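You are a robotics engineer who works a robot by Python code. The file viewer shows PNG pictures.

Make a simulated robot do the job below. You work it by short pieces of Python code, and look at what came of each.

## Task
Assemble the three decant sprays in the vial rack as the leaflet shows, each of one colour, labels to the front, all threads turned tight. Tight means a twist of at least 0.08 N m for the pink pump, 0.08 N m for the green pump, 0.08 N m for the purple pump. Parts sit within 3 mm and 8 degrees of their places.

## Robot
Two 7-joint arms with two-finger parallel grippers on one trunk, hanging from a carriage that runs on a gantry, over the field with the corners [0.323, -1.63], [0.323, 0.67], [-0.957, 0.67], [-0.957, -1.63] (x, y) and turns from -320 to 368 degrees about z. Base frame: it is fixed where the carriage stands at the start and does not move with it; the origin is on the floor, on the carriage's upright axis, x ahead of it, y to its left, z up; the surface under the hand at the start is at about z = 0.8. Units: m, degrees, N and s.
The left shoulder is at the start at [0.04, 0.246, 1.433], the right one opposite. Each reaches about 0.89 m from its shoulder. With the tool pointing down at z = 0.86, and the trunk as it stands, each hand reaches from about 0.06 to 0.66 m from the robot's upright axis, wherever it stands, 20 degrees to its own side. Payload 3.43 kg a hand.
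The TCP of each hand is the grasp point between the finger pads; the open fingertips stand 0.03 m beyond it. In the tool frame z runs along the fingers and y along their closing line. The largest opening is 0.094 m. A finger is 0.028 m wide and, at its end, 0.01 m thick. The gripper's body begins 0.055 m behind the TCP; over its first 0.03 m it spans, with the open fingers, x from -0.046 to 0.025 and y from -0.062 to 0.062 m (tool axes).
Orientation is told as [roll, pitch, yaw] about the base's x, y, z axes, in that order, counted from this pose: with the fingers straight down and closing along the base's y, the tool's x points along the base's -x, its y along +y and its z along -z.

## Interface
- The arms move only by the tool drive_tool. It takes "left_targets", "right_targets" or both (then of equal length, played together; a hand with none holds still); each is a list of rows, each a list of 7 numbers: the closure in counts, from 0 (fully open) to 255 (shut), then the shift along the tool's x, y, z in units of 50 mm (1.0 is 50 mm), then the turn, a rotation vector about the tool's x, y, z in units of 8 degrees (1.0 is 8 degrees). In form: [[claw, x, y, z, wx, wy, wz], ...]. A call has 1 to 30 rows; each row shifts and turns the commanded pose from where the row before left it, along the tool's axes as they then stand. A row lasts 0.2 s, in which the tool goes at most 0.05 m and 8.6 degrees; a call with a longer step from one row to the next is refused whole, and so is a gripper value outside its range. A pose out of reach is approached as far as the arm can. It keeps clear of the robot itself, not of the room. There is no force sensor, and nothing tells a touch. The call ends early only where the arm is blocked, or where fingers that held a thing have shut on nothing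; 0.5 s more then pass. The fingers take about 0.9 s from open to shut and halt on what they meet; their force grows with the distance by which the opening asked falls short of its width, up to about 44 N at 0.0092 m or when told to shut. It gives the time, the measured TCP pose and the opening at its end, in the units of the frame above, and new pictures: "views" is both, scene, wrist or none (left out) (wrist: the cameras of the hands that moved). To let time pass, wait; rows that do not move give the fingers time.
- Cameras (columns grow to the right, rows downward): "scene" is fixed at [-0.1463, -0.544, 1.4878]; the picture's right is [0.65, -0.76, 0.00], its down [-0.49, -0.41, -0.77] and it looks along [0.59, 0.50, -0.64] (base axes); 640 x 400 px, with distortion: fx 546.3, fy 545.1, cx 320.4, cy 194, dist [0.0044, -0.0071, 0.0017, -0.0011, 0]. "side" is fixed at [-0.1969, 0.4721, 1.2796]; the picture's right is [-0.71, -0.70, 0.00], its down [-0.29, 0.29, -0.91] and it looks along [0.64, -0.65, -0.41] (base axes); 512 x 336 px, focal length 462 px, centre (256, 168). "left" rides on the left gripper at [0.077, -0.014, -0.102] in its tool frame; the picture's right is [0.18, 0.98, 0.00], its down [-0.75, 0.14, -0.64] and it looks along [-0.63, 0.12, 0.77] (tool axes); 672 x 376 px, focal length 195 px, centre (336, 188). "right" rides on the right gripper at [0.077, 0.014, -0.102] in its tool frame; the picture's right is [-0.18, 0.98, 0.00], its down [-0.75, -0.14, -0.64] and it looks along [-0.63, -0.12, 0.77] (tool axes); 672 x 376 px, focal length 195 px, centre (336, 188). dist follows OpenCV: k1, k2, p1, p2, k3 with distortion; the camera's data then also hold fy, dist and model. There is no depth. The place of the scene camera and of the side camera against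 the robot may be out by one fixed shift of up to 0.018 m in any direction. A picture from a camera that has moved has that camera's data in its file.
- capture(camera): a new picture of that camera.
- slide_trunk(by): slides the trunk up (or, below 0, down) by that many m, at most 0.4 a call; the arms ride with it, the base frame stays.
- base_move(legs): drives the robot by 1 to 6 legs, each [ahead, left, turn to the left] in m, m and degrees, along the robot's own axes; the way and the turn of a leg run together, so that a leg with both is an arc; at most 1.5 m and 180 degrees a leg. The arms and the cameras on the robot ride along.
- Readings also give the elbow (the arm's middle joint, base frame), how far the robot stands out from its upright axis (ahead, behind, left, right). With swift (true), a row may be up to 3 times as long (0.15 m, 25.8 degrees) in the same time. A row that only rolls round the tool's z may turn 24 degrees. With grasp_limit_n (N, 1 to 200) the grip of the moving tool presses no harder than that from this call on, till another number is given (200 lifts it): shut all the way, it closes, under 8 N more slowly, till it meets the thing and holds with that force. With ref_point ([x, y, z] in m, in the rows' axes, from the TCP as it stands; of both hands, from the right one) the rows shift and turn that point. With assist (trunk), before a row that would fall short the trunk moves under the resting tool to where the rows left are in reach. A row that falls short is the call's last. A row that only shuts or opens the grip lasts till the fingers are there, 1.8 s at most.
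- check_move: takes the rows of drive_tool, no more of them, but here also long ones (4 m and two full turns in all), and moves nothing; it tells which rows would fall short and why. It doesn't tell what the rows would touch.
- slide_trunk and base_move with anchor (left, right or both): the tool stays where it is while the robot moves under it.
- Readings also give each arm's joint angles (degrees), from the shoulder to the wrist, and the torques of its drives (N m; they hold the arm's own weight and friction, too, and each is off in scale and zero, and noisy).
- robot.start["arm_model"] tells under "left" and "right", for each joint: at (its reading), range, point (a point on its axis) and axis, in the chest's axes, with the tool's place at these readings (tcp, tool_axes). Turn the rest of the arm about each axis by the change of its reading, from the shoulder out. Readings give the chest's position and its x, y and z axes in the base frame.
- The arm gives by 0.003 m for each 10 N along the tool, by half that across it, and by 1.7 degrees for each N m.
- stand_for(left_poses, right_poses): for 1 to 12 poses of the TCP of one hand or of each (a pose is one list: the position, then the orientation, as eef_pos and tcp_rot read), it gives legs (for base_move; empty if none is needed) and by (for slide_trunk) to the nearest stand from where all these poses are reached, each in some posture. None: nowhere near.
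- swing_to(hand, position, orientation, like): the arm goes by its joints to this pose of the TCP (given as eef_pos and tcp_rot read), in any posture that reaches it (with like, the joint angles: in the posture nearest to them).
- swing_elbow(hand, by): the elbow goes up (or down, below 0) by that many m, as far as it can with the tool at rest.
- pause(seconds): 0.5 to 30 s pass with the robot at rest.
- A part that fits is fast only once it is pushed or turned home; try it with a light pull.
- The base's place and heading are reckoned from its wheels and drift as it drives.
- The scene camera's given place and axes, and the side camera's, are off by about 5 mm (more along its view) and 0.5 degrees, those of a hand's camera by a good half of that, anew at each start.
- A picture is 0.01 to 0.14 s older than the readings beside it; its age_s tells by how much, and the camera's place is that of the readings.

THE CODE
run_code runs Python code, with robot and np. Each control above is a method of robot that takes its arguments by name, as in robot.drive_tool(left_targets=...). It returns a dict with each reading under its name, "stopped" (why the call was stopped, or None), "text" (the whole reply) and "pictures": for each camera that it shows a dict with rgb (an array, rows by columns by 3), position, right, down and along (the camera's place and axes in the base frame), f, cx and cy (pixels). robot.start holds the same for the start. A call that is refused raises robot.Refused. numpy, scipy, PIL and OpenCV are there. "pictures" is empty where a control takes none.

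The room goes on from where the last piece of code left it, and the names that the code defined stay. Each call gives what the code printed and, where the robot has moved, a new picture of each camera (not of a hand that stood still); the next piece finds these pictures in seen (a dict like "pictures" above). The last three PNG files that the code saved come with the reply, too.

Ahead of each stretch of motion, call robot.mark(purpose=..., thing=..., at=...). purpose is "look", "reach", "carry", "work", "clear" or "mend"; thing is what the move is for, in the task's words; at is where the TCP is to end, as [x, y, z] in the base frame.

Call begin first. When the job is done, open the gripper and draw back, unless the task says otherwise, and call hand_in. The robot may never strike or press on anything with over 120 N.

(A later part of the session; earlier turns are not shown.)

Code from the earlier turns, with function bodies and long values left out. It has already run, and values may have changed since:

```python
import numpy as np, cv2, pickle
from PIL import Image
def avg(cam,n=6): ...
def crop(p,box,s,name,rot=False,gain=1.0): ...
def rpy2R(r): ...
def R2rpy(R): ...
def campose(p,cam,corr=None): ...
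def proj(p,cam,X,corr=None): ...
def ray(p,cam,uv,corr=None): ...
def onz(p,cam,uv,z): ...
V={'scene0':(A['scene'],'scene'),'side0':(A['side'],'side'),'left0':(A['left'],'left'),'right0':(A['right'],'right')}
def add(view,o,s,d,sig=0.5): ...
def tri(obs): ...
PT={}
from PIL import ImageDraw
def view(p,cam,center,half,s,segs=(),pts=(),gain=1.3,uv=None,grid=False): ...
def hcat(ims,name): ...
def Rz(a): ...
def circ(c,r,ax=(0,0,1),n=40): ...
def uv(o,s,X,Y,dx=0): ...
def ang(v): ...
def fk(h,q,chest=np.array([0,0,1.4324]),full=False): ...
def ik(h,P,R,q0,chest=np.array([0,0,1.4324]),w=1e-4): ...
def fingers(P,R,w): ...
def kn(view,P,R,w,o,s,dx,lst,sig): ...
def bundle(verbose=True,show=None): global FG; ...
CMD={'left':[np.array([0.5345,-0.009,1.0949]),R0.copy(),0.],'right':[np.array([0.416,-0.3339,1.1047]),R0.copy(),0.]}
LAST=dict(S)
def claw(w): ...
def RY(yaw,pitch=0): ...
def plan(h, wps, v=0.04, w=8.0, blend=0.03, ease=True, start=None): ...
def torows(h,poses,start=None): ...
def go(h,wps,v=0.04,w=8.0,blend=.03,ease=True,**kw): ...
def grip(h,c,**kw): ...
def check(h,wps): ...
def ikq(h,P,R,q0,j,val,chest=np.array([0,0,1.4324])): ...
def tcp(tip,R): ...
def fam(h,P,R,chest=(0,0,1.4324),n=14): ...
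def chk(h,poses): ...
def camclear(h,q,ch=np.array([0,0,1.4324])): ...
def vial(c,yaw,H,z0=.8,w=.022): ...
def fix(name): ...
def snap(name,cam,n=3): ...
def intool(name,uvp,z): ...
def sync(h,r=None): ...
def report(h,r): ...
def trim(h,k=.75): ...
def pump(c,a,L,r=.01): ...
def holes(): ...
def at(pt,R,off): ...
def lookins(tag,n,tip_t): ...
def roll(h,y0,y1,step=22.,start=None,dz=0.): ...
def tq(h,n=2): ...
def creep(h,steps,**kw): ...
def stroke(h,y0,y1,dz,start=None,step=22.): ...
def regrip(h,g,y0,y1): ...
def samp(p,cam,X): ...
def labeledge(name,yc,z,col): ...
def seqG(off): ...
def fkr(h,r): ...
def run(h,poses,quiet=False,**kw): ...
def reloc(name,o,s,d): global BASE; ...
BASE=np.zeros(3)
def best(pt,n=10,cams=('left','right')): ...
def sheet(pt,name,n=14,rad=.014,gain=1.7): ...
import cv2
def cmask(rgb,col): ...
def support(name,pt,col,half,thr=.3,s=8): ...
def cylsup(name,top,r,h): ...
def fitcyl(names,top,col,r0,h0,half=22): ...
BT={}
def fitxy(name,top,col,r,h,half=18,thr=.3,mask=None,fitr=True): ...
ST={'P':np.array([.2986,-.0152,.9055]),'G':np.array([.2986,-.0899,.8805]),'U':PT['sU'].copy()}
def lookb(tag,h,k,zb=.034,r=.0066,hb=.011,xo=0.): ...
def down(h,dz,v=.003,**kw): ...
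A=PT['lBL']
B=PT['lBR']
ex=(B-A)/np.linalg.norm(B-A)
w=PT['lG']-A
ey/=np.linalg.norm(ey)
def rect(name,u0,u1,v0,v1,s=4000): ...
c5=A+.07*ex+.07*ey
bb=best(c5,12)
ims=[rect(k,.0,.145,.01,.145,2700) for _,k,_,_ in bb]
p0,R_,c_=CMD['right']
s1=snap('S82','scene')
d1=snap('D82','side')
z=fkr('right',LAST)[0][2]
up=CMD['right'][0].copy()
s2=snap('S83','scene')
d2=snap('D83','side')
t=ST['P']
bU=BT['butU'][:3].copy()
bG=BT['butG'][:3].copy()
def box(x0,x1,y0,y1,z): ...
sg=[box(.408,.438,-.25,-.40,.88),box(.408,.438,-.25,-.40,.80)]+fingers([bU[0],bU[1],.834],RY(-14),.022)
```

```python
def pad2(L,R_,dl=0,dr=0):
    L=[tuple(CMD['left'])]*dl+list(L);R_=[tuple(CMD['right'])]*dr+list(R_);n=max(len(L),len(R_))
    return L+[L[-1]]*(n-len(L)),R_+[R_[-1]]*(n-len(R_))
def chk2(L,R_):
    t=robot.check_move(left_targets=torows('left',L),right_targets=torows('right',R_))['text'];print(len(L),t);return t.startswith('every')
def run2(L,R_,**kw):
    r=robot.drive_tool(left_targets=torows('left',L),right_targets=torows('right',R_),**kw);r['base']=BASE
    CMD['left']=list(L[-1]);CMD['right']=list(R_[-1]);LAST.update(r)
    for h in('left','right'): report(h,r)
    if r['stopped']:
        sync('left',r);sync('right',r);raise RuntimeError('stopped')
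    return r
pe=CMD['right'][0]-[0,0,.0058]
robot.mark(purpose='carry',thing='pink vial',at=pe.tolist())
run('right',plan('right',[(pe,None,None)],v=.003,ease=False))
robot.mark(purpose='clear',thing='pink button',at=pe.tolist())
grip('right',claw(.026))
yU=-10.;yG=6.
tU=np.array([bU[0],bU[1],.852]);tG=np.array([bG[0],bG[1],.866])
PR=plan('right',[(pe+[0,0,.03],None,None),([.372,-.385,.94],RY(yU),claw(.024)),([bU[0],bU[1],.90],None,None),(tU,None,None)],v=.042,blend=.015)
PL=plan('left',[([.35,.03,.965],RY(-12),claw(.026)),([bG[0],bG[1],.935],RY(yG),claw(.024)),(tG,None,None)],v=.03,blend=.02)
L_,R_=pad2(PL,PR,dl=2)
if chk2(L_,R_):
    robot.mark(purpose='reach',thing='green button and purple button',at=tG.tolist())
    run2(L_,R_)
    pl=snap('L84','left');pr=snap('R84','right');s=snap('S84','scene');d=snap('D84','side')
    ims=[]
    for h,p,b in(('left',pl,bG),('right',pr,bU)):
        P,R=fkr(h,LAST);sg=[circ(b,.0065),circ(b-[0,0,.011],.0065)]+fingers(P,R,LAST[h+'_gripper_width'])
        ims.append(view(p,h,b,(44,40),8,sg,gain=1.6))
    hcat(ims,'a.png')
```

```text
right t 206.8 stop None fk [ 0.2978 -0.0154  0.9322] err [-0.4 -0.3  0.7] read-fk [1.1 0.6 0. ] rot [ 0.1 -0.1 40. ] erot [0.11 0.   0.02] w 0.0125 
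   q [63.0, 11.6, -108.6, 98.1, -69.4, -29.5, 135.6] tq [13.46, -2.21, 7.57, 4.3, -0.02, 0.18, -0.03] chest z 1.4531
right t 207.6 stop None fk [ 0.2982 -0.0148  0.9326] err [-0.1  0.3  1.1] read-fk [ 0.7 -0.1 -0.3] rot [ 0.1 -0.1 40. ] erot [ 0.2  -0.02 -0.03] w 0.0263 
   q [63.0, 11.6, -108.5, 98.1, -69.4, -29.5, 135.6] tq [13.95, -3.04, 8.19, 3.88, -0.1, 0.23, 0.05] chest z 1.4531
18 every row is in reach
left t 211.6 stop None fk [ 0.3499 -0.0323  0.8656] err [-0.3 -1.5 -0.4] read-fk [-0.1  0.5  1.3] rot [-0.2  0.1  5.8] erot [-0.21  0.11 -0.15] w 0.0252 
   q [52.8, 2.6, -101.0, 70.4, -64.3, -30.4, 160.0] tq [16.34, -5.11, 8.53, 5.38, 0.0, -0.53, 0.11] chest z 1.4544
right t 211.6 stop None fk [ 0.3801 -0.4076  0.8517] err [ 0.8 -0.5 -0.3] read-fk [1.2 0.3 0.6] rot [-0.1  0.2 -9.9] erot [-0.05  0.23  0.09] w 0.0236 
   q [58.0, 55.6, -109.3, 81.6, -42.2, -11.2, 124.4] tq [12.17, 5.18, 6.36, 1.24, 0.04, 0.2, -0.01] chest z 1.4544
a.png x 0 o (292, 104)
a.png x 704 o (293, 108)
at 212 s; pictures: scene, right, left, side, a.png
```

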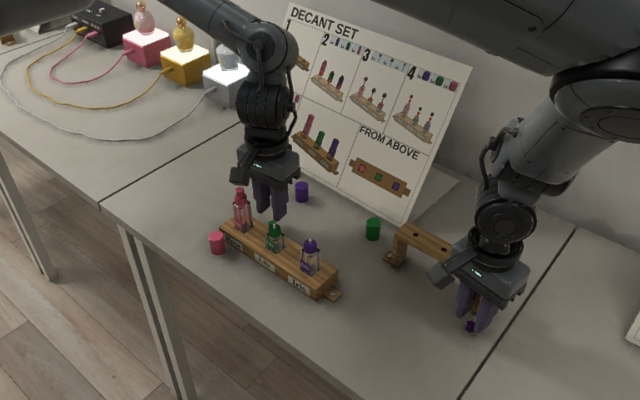

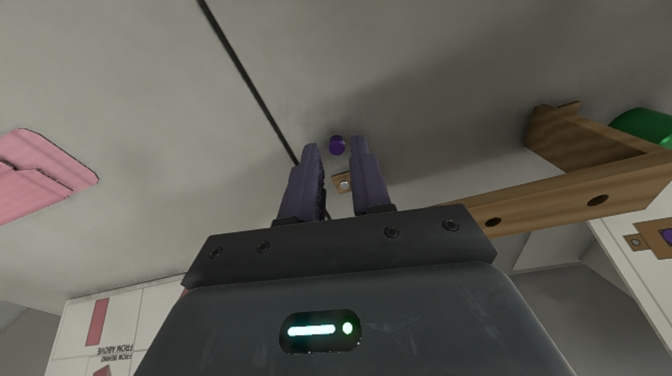

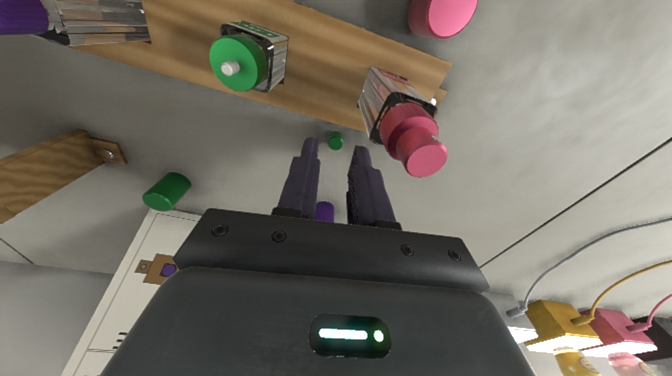

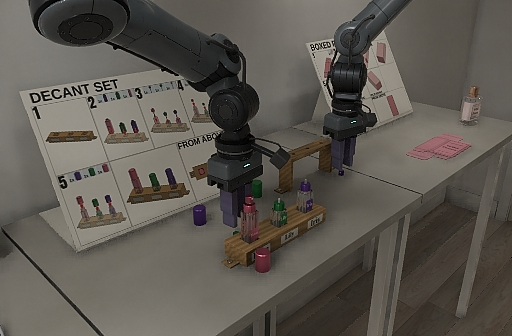

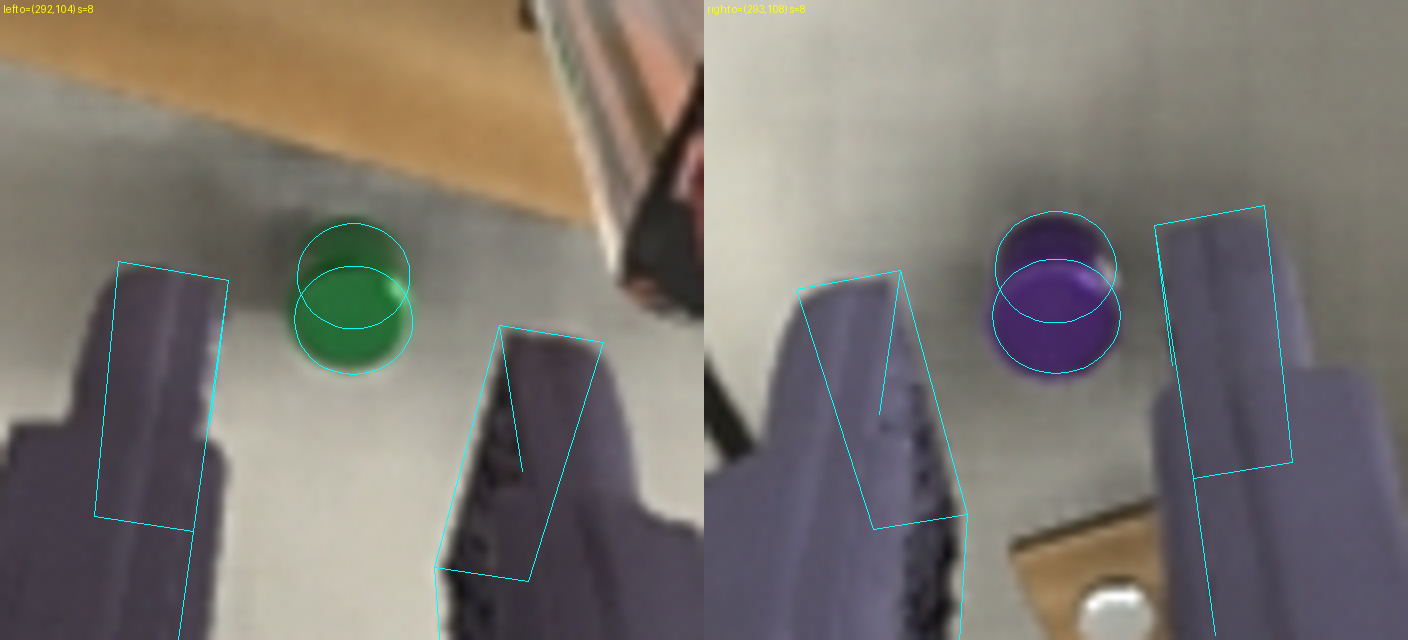

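```python
gG=fitxy('L84',[bG[0],bG[1],.811],'G',.0065,.011,half=14);gU=fitxy('R84',[bU[0],bU[1],.811],'U',.0065,.011,half=13,thr=.5)
cp=campose(pl,'left',None)[0];print('cam',cp)
sg=[circ(cp-[0,0,.012],.02),circ(ST['P']+[0,0,.0075+.032],.0066)]
hcat([view(s,'scene',cp,(30,36),9,sg,pts=[cp],gain=1.7),view(d,'side',cp,(40,36),9,sg,pts=[cp],gain=1.7)],'a.png')
t=ST['P'];sg=[circ(t+[0,0,.007],.0066),circ(t-[0,0,.004],.0066),circ(t-[0,0,.008],.01)]
t=ST['G'];sg+=[circ(t,.002),circ(t-[0,0,.008],.01),circ(t-[0,0,.021],.01)]
hcat([view(pl,'left',ST['P'],(45,45),7,sg,gain=1.4),view(pl,'left',ST['G'],(45,45),7,sg,gain=1.4)],'b.png')
```

```text
L84 fit [ 0.3497 -0.0314  0.811 ] grow px -0.35 rms 0.26
R84 fit [ 0.3802 -0.4078  0.811 ] grow px -1.14 rms 0.43
cam [ 0.274  -0.0531  0.9671]
a.png x 0 o (212, 144)
a.png x 540 o (237, 128)
b.png x 0 o (376, 109)
b.png x 630 o (182, 27)
at 212 s; pictures: a.png, b.png
```

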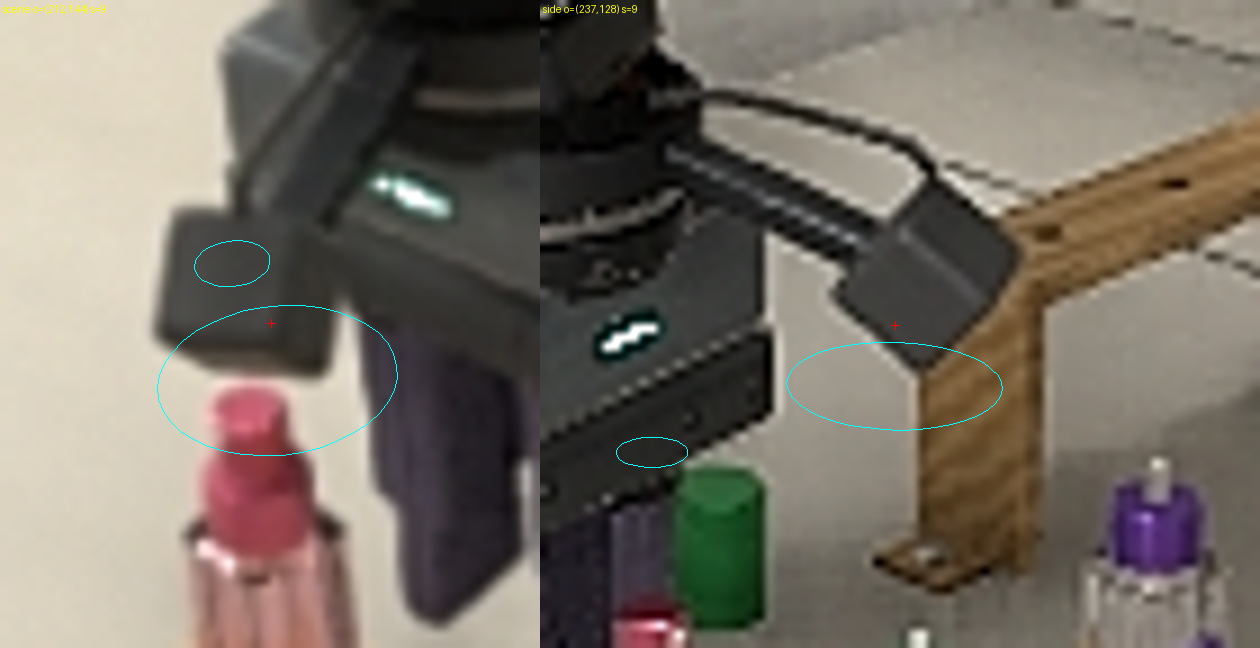

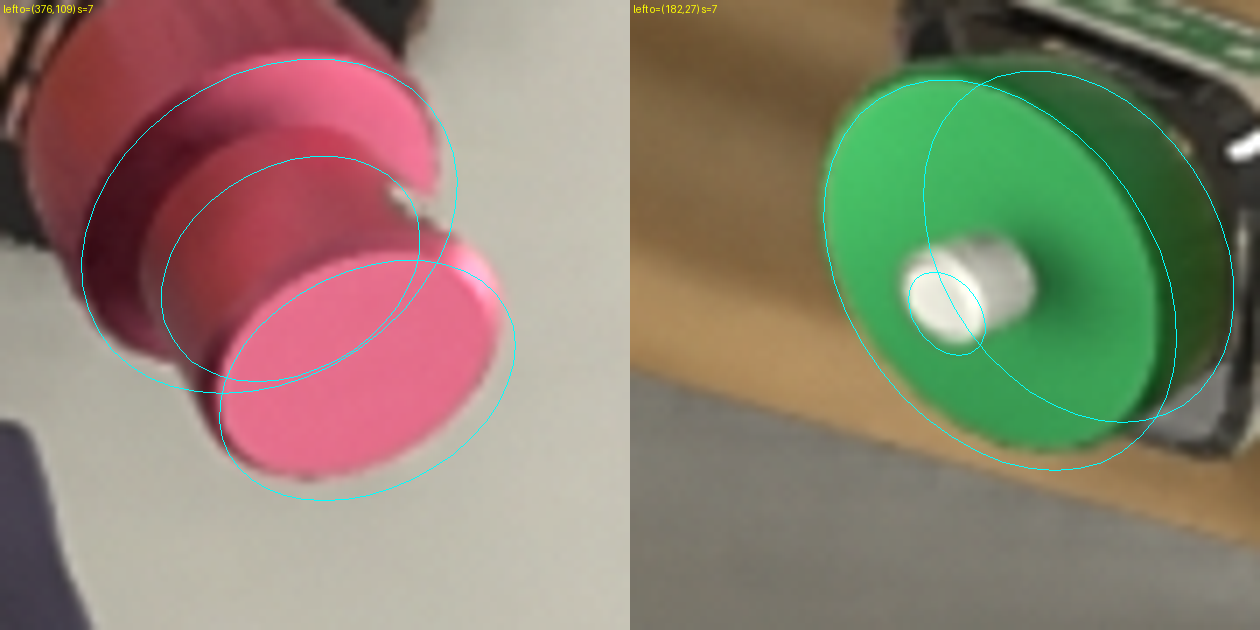

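```python
gl=np.array([bG[0]-.0002,bG[1]+.0002,.8345]);gr=np.array([bU[0]+.0002,bU[1]-.0002,.8345])
PL=plan('left',[(gl,None,claw(.022))],v=.010);PR=plan('right',[(gr,None,claw(.021))],v=.006)
L_,R_=pad2(PL,PR)
L_.append((gl,RY(yG),255));R_.append((gr,RY(yU),255))
robot.mark(purpose='reach',thing='green button and purple button',at=gl.tolist())
run2(L_,R_,grasp_limit_n=36)
pl=snap('L85','left');pr=snap('R85','right')
ims=[]
for h,p in(('left',pl),('right',pr)):
    P,R=fkr(h,LAST);b=P+R@[0,0,P[2]-.800];sg=[circ(b,.0065),circ(b+[0,0,.0115],.0065)]+fingers(P,R,LAST[h+'_gripper_width'])
    ims.append(view(p,h,b,(24,24),14,sg,gain=2.))
hcat(ims,'a.png')
```

```text
left t 213.6 stop None fk [ 0.3501 -0.031   0.8341] err [ 0.1 -0.4 -0.4] read-fk [1.1 1.1 0.5] rot [-0.1  0.2  5.9] erot [-0.12  0.15 -0.1 ] w 0.0123 
   q [50.3, 0.9, -102.6, 63.9, -59.5, -29.5, 155.0] tq [15.57, -6.16, 7.78, 4.21, -0.08, -0.34, 0.14] chest z 1.4543
right t 213.6 stop None fk [ 0.3802 -0.4077  0.8335] err [ 0.7 -0.3 -1. ] read-fk [0.4 0.8 0.1] rot [ -0.    0.3 -10.3] erot [ 0.02  0.3  -0.29] w 0.0124 
   q [55.9, 53.4, -109.2, 77.8, -40.4, -10.2, 123.8] tq [12.49, 5.63, 6.31, 1.37, 0.01, 0.14, 0.0] chest z 1.4543
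a.png x 0 o (310, 132)
a.png x 672 o (313, 129)
at 214 s; pictures: scene, right, left, side, a.png
```

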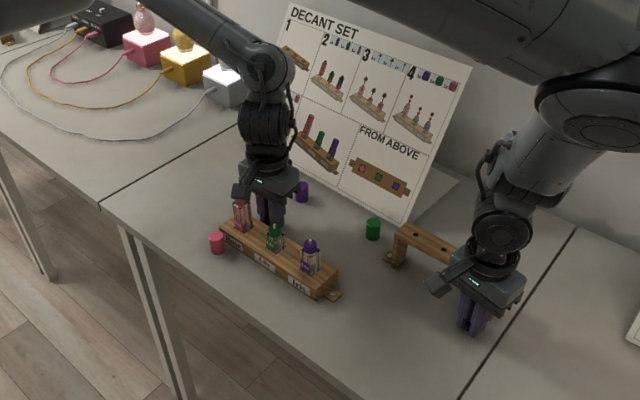

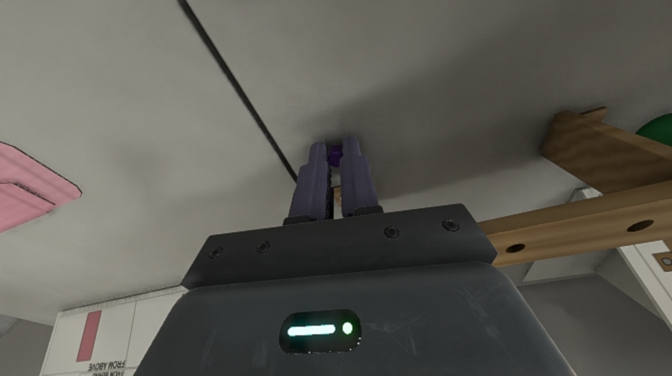

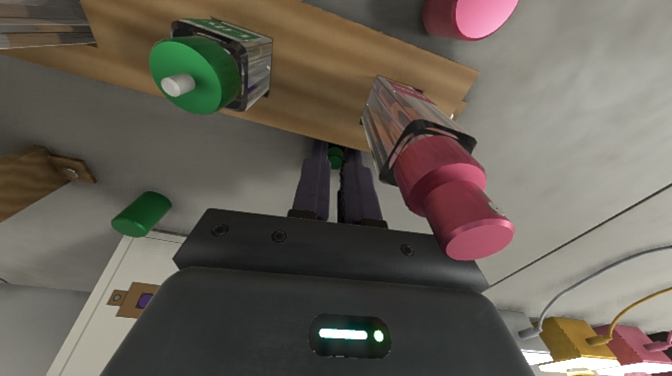

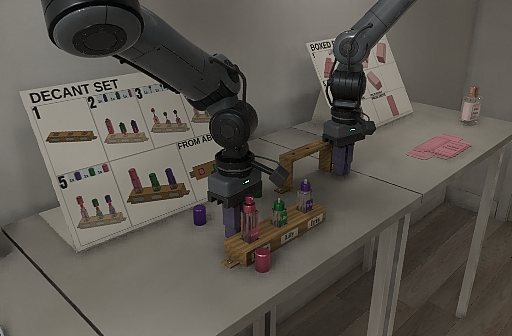

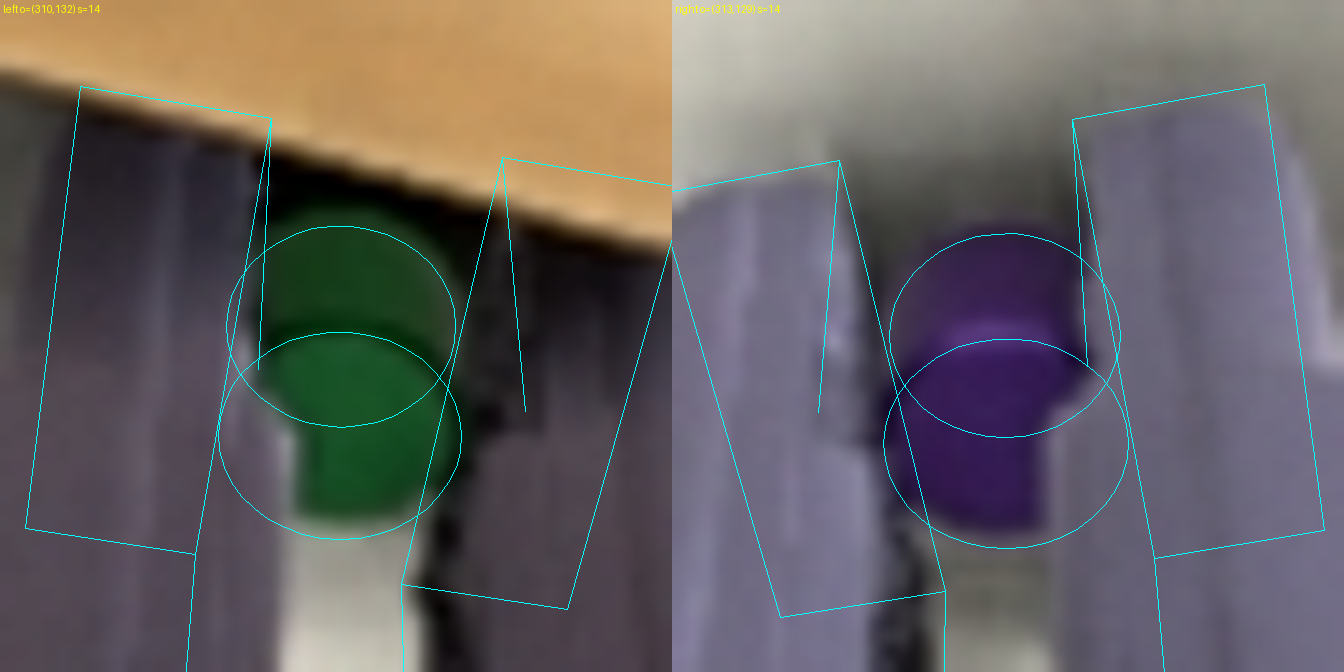

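```python
yf=yG-65;Rf=RY(yf)
tgt=ST['G']+[0,0,.034+.015]-Rf@[.001,0,0]
robot.mark(purpose='carry',thing='green button',at=tgt.tolist())
p0=CMD['left'][0].copy()
ps=plan('left',[(p0+[0,0,.05],RY(yG-3),None),([.335,-.052,.935],RY(-20),None),(tgt+[0,0,.007],RY(yf+8),None),(tgt,Rf,None)],v=.028,blend=.015)
chk('left',ps);run('left',ps)
lookb('86','left','G',xo=.001,r=.0065,hb=.0115)
```

```text
11 every row is in reach
left t 216.3 stop None fk [ 0.2993 -0.0913  0.9287] err [ 0.1 -0.6 -0.7] read-fk [0.5 0.3 0.7] rot [  0.1   0.1 -59.1] erot [ 0.15  0.02 -0.12] w 0.0124 
   q [62.6, -7.1, -109.3, 80.1, -70.0, -24.1, 118.3] tq [15.56, -6.14, 8.9, 4.05, -0.17, -0.3, 0.09] chest z 1.4543
bottom [ 0.2987 -0.0903  0.8947] stem [ 0.2986 -0.0898  0.8804] diff mm [ 0.1 -0.5 14.3]
a.png x 0 o (313, 115)
a.png x 528 o (260, 203)
a.png x 1032 o (265, 177)
b.png x 0 o (313, 115)
b.png x 528 o (260, 203)
b.png x 1032 o (265, 177)
at 216 s; pictures: scene, left, side, a.png, b.png
```

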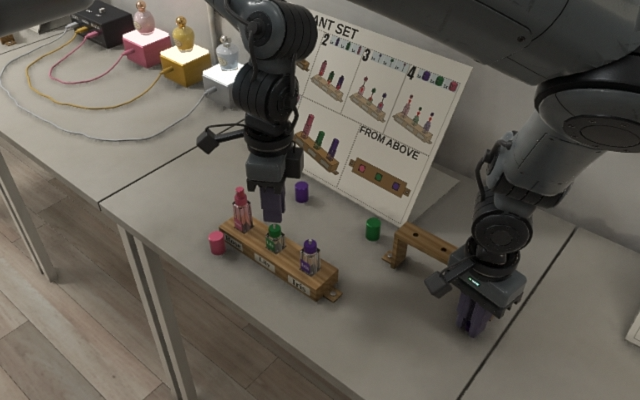

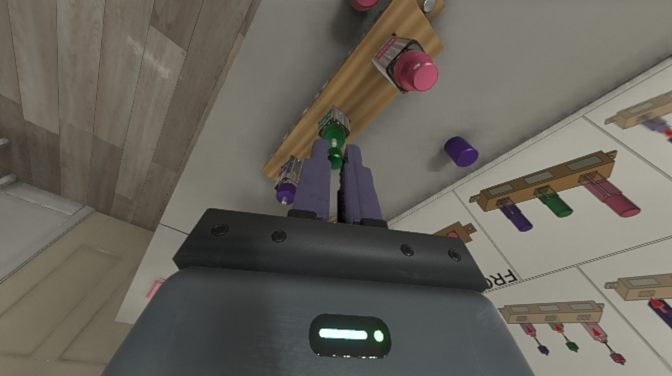

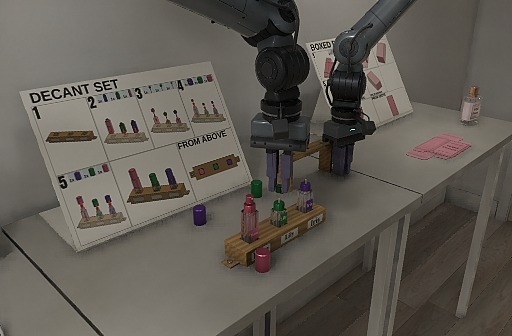

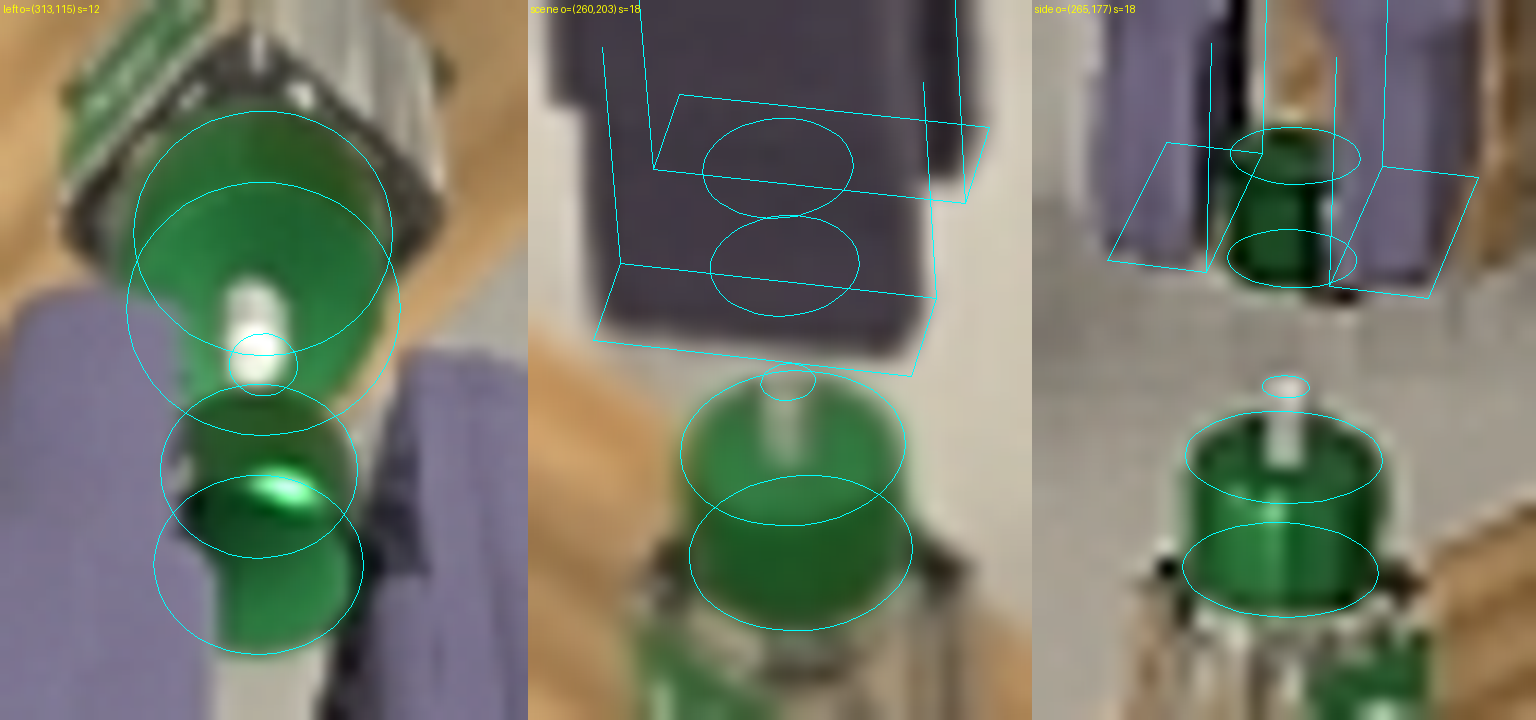

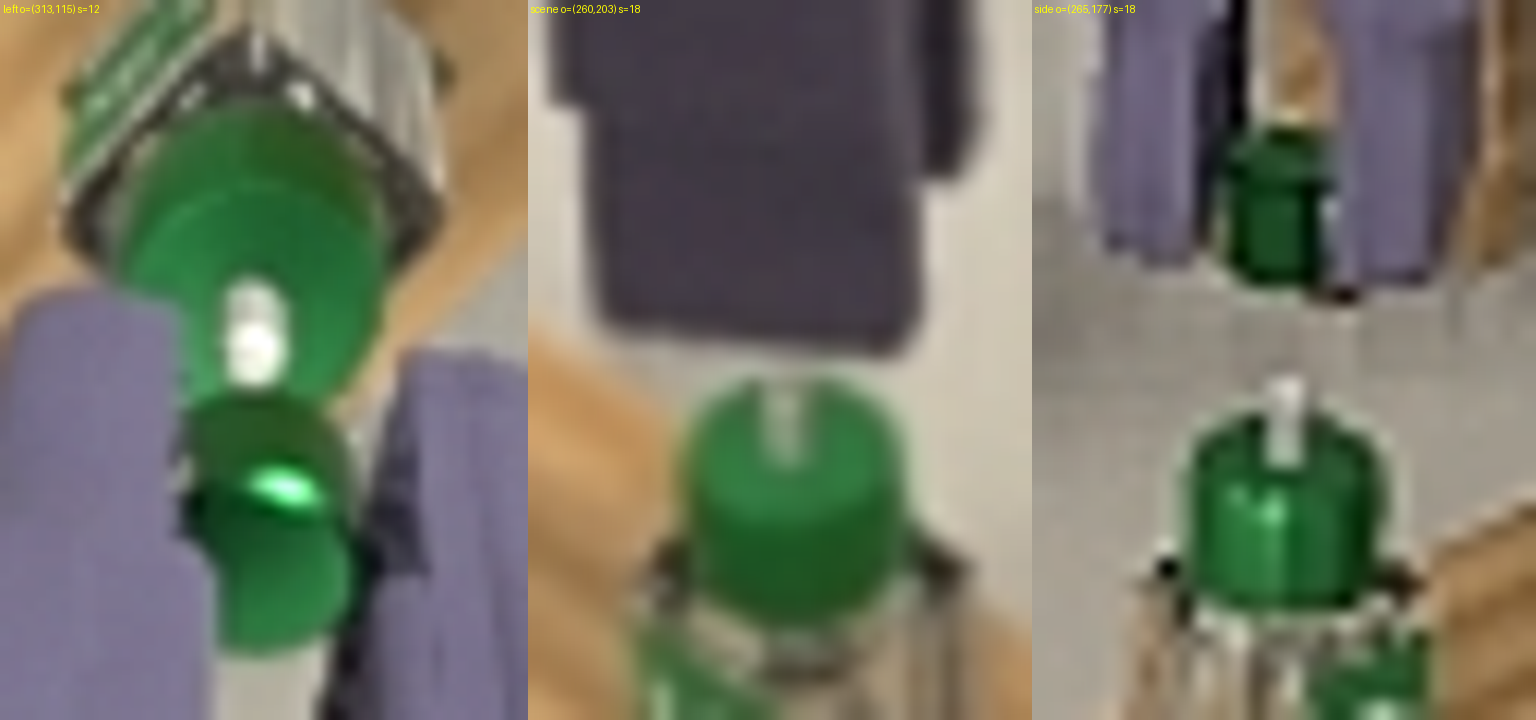

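```python
P0=fkr('left',LAST)[0];want=P0[:2]+[-.0009,.00015]
p0=CMD['left'][0].copy();pe=p0+[-.0008,.0001,-.0125]
robot.mark(purpose='carry',thing='green button',at=pe.tolist())
r=go('left',[(pe,None,None)],v=.007)
e=fkr('left',r)[0][:2]-want;print('off',e*1000)
snap('L87','left');snap('D87','side')
if np.linalg.norm(e)<.001:
    robot.mark(purpose='work',thing='green button',at=(pe-[0,0,.011]).tolist())
    r=down('left',.0075)
    dep=ST['G'][2]-(fkr('left',r)[0][2]-.034);print('depth',dep)
    if dep>.002: r=down('left',.005)
lookb('88','left','G',xo=.001,r=.0065,hb=.0115)
```

```text
left t 217.3 stop None fk [ 0.2986 -0.0904  0.9157] err [ 0.3  0.1 -1.2] read-fk [1.  0.2 1.4] rot [  0.    0.2 -59. ] erot [ 0.17  0.09 -0.04] w 0.0124 
   q [61.4, -7.3, -110.2, 78.2, -68.4, -24.4, 116.7] tq [15.34, -5.85, 8.82, 4.59, 0.01, -0.35, 0.07] chest z 1.4544
off [0.2576 0.7174]
left t 218.1 stop None fk [ 0.298  -0.0903  0.9097] err [-0.3  0.2  0.3] read-fk [-0.  -0.6  0.7] rot [ -0.    0.3 -59. ] erot [0.22 0.14 0.03] w 0.0124 
   q [60.8, -7.5, -110.6, 77.2, -67.7, -24.5, 116.0] tq [13.62, -5.23, 7.91, 2.77, 0.37, -0.47, 0.04] chest z 1.4545
depth 0.004672720775712791
left t 218.9 stop None fk [ 0.2983 -0.0911  0.9092] err [-0.  -0.6  4.8] read-fk [ 0.3 -1.2  1. ] rot [  0.    0.2 -59. ] erot [ 0.17  0.05 -0.05] w 0.0125 
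   q [60.7, -7.6, -110.6, 77.0, -67.6, -24.6, 115.8] tq [10.65, -3.93, 5.1, 2.09, 0.74, -0.64, 0.2] chest z 1.4545
bottom [ 0.2978 -0.0902  0.8752] stem [ 0.2986 -0.0898  0.8804] diff mm [-0.8 -0.4 -5.2]
a.png x 0 o (314, 128)
a.png x 528 o (260, 203)
a.png x 1032 o (265, 177)
b.png x 0 o (314, 128)
b.png x 528 o (260, 203)
b.png x 1032 o (265, 177)
at 219 s; pictures: scene, left, side, a.png, b.png
```

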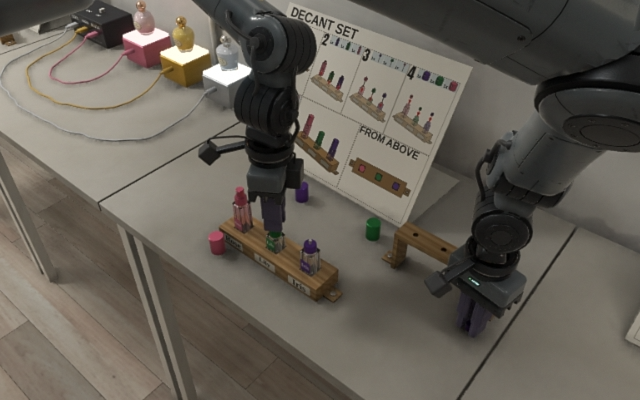

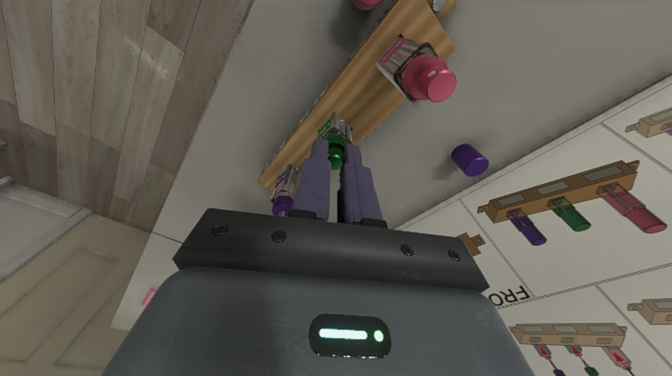

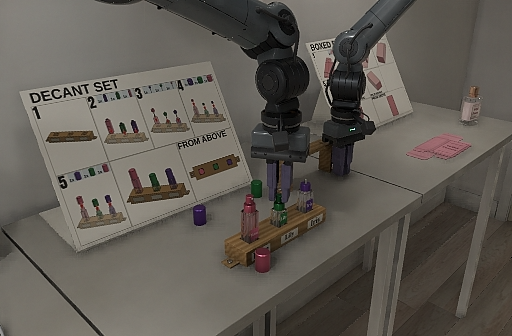

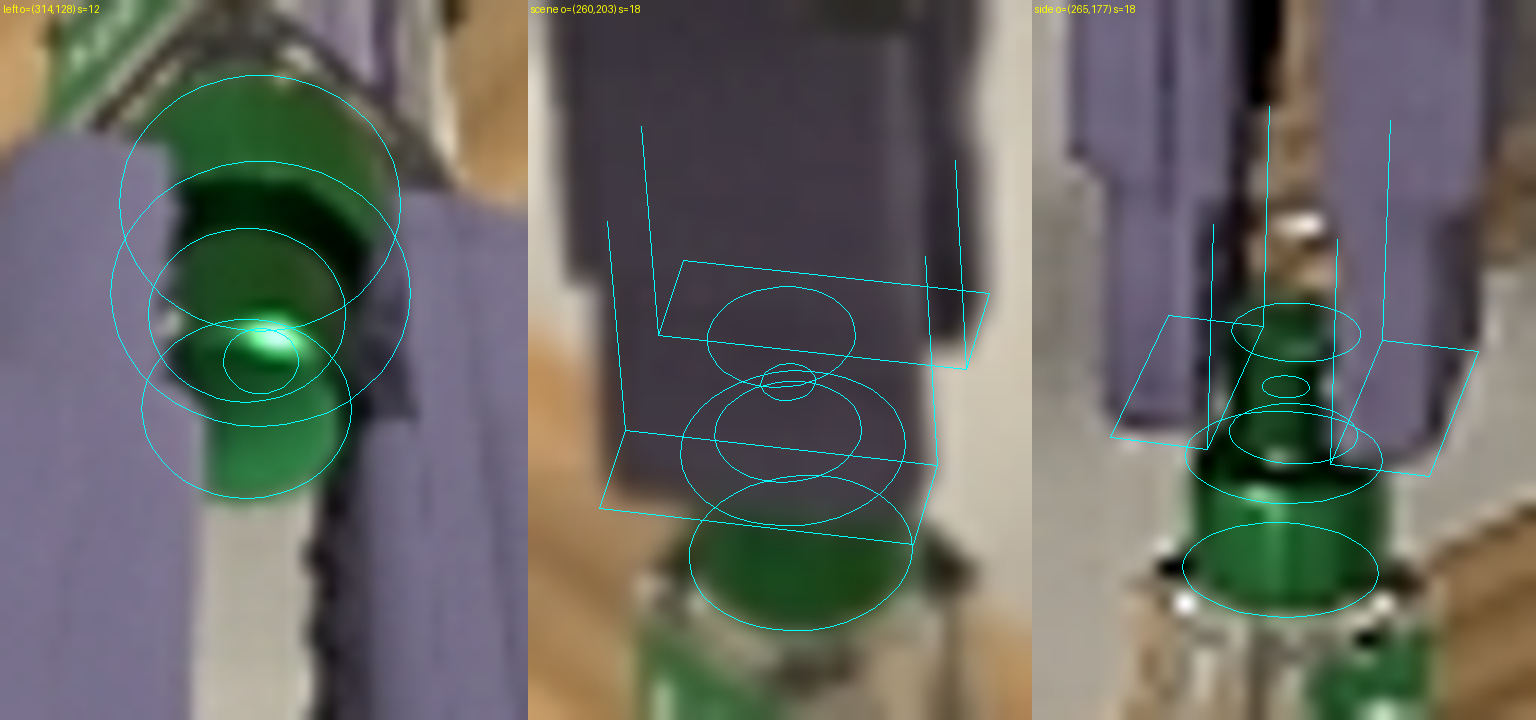

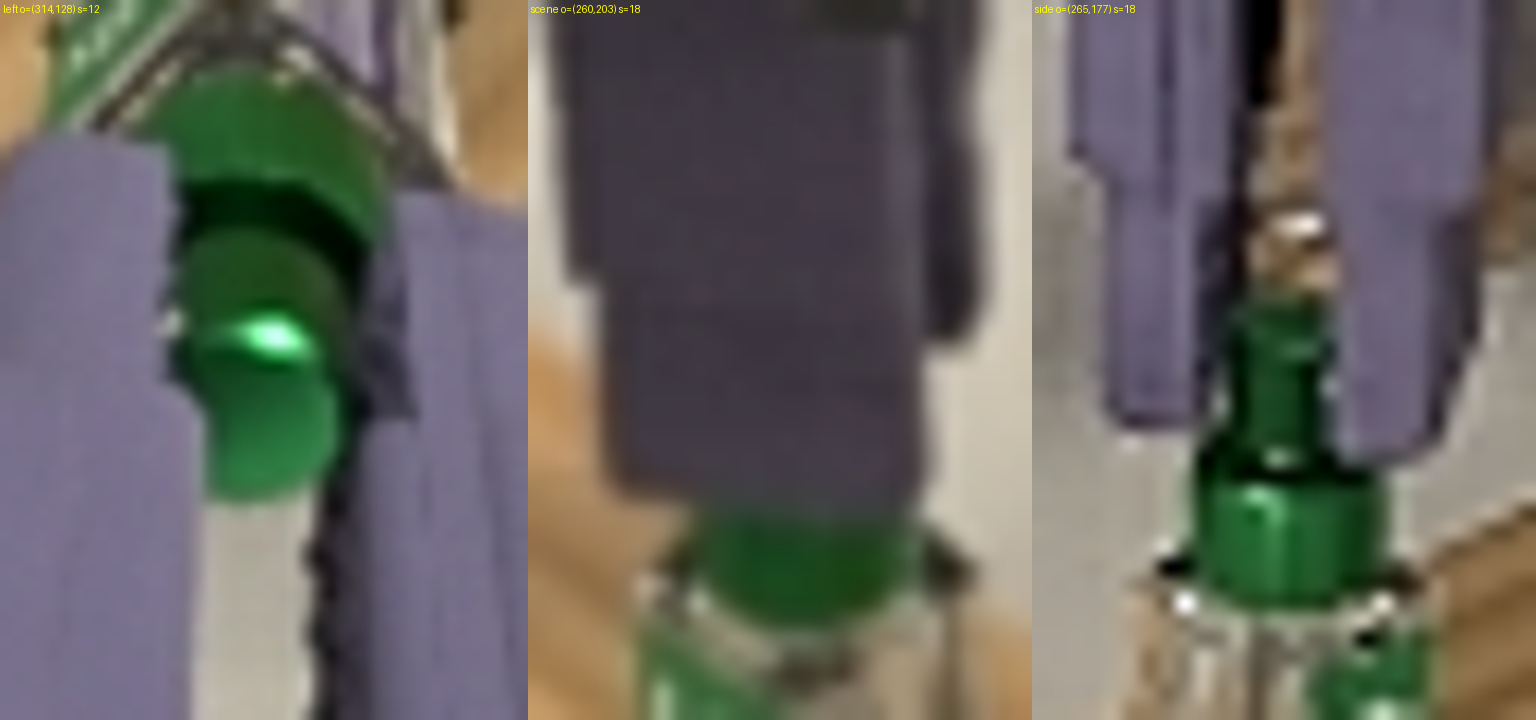

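```python
def pull(h,k,tag,prev,thing,dz=.005):
    z=fkr(h,LAST)[0][2];up=CMD[h][0].copy();up[2]=z+dz
    robot.mark(purpose='work',thing=thing,at=up.tolist())
    go(h,[(up,None,None)],v=.004,ease=False)
    s2=snap('S'+tag,'scene');d2=snap('D'+tag,'side');snap(h[0].upper()+tag,h)
    t=ST[k];sg=[circ(t-[0,0,.021],.01),circ(t+[0,0,.007],.0066)]
    hcat([view(x,'scene',t-[0,0,.012],(14,26),14,sg,gain=1.7) for x in (V['S'+prev][0],s2)]+[view(x,'side',t-[0,0,.012],(14,26),14,sg,gain=1.7) for x in (V['D'+prev][0],d2)],'a.png')
    return z
zs=pull('left','G','89','88','green button')
```

```text
left t 219.9 stop None fk [ 0.2978 -0.0905  0.9137] err [-0.5  0.  -0.5] read-fk [0.1 0.8 0.6] rot [ -0.1   0.1 -59. ] erot [0.06 0.12 0.05] w 0.0124 
   q [61.0, -7.2, -110.1, 78.0, -68.2, -24.7, 116.4] tq [15.92, -6.11, 9.09, 3.98, -0.19, -0.25, 0.12] chest z 1.4543
a.png x 0 o (261, 204)
a.png x 392 o (261, 204)
a.png x 784 o (265, 178)
a.png x 1176 o (265, 178)
at 220 s; pictures: scene, left, side, a.png
```

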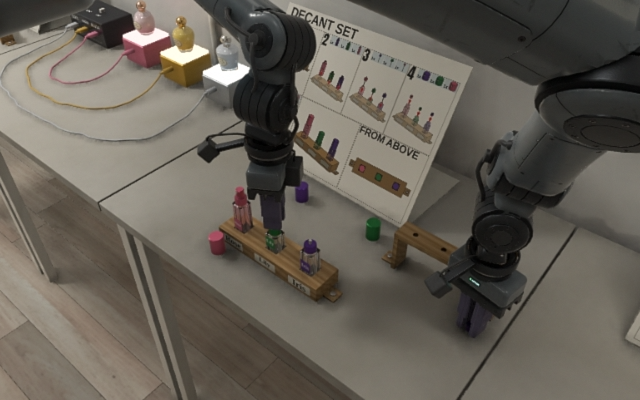

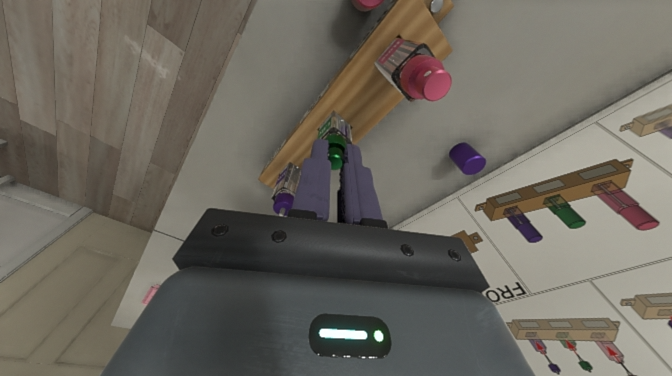

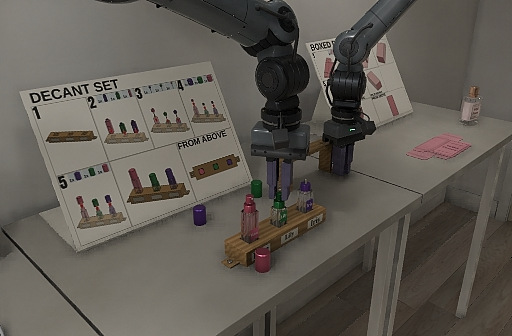

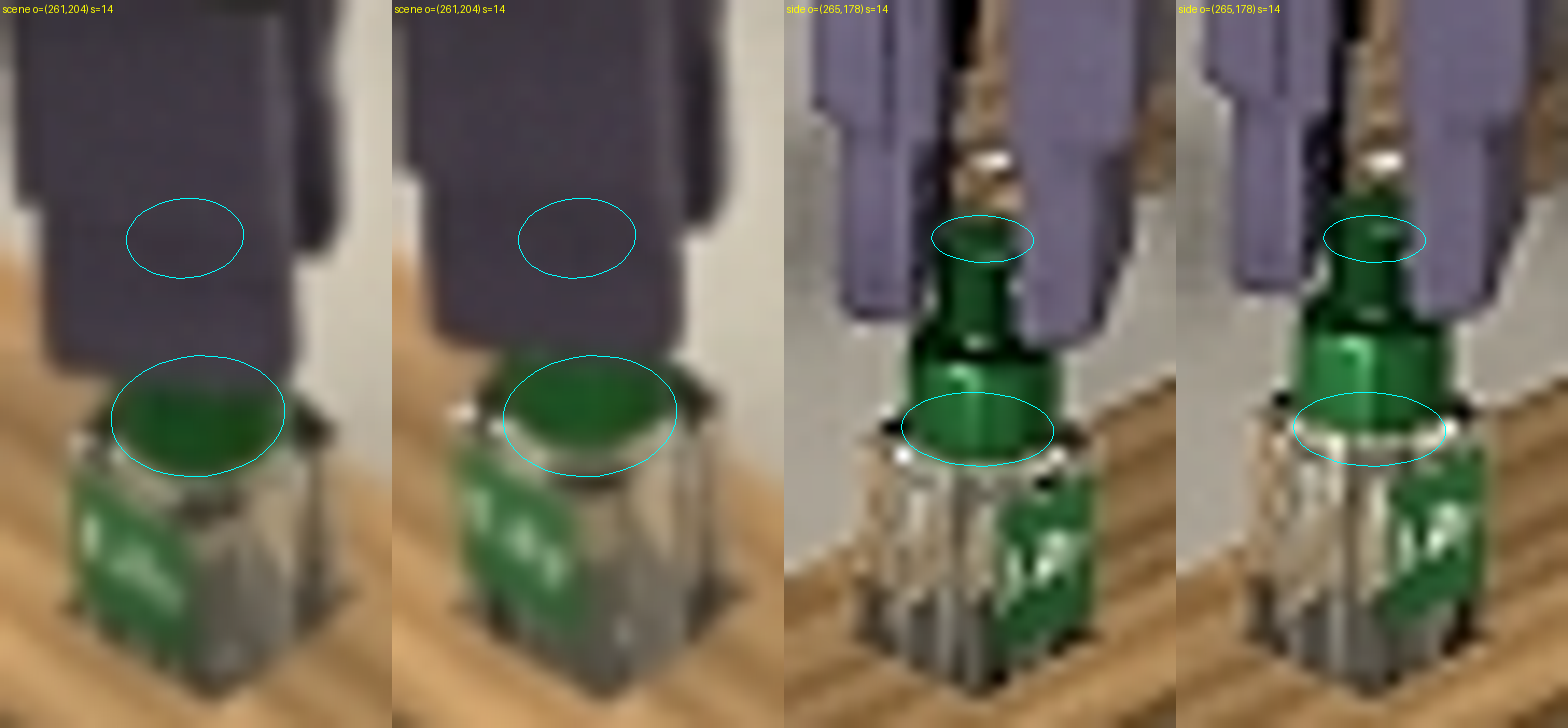

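```python
pe=CMD['left'][0]-[0,0,.0048]
robot.mark(purpose='carry',thing='green vial',at=pe.tolist())
run('left',plan('left',[(pe,None,None)],v=.003,ease=False))
robot.mark(purpose='clear',thing='green button',at=pe.tolist())
grip('left',claw(.028))
cP_=PT['capP'].copy()
Rf=RY(yU+73);tgt=ST['U']+[0,0,.0335+.015]-Rf@[.0007,0,0]
p0=CMD['right'][0].copy()
PL=plan('left',[(pe+[0,0,.05],RY(-68),None),([cP_[0]-.004,cP_[1]+.004,.965],RY(-180),claw(.036))],v=.03,blend=.012)
PR=plan('right',[(p0+[-.004,0,.03],None,None),([.35,-.37,.92],RY(0),None),(tgt+[0,-.004,.01],RY(yU+68),None),(tgt,Rf,None)],v=.03,blend=.015)
L_,R_=pad2(PL,PR,dr=max(0,len(PL)-len(PR)))
if chk2(L_,R_):
    robot.mark(purpose='carry',thing='purple button',at=tgt.tolist())
    run2(L_,R_)
    lookb('90','right','U',zb=.0335,xo=.0007,r=.0065,hb=.0115);snap('L90','left');
```

```text
left t 220.6 stop None fk [ 0.297  -0.091   0.9098] err [-1.3 -0.4  0.4] read-fk [ 1.5  0.9 -0.1] rot [ -0.1  -0.  -59. ] erot [-0.05  0.06 -0.01] w 0.0124 
   q [60.6, -7.3, -110.4, 77.5, -67.6, -24.9, 115.9] tq [14.89, -5.39, 8.79, 4.01, -0.23, -0.35, 0.15] chest z 1.4544
left t 221.3 stop None fk [ 0.2971 -0.0903  0.9085] err [-1.2  0.2 -1. ] read-fk [0.3 0.4 0.8] rot [ -0.1   0.1 -58.9] erot [0.03 0.08 0.05] w 0.0286 
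   q [60.5, -7.3, -110.5, 77.3, -67.5, -24.9, 115.8] tq [15.46, -6.27, 9.2, 4.42, -0.1, -0.39, 0.09] chest z 1.4543
17 every row is in reach
left t 225.3 stop None fk [0.2464 0.0074 0.9644] err [ 0.1  1.  -0.6] read-fk [-0.8  0.2 -0.2] rot [  0.    0.2 179.9] erot [-0.01 -0.2  -0.06] w 0.0345 
   q [81.9, -1.7, -128.6, 110.7, -56.0, -20.6, 18.7] tq [15.46, -2.35, 9.18, 3.73, -0.08, -0.34, 0.19] chest z 1.4531
right t 225.3 stop None fk [ 0.2989 -0.1633  0.9415] err [ 0.1  0.8 -0. ] read-fk [ 0.2 -0.1 -0. ] rot [-0. -0. 63.] erot [ 0.02 -0.04  0.05] w 0.0124 
   q [67.5, 36.6, -113.8, 113.2, -61.2, -30.8, 99.6] tq [13.68, 1.01, 7.24, 4.54, -0.09, 0.23, 0.07] chest z 1.4531
bottom [ 0.2987 -0.1639  0.908 ] stem [ 0.2986 -0.1647  0.8931] diff mm [ 0.1  0.8 15. ]
a.png x 0 o (314, 113)
a.png x 528 o (296, 219)
a.png x 1032 o (292, 158)
b.png x 0 o (314, 113)
b.png x 528 o (296, 219)
b.png x 1032 o (292, 158)
at 225 s; pictures: scene, right, left, side, a.png, b.png
```

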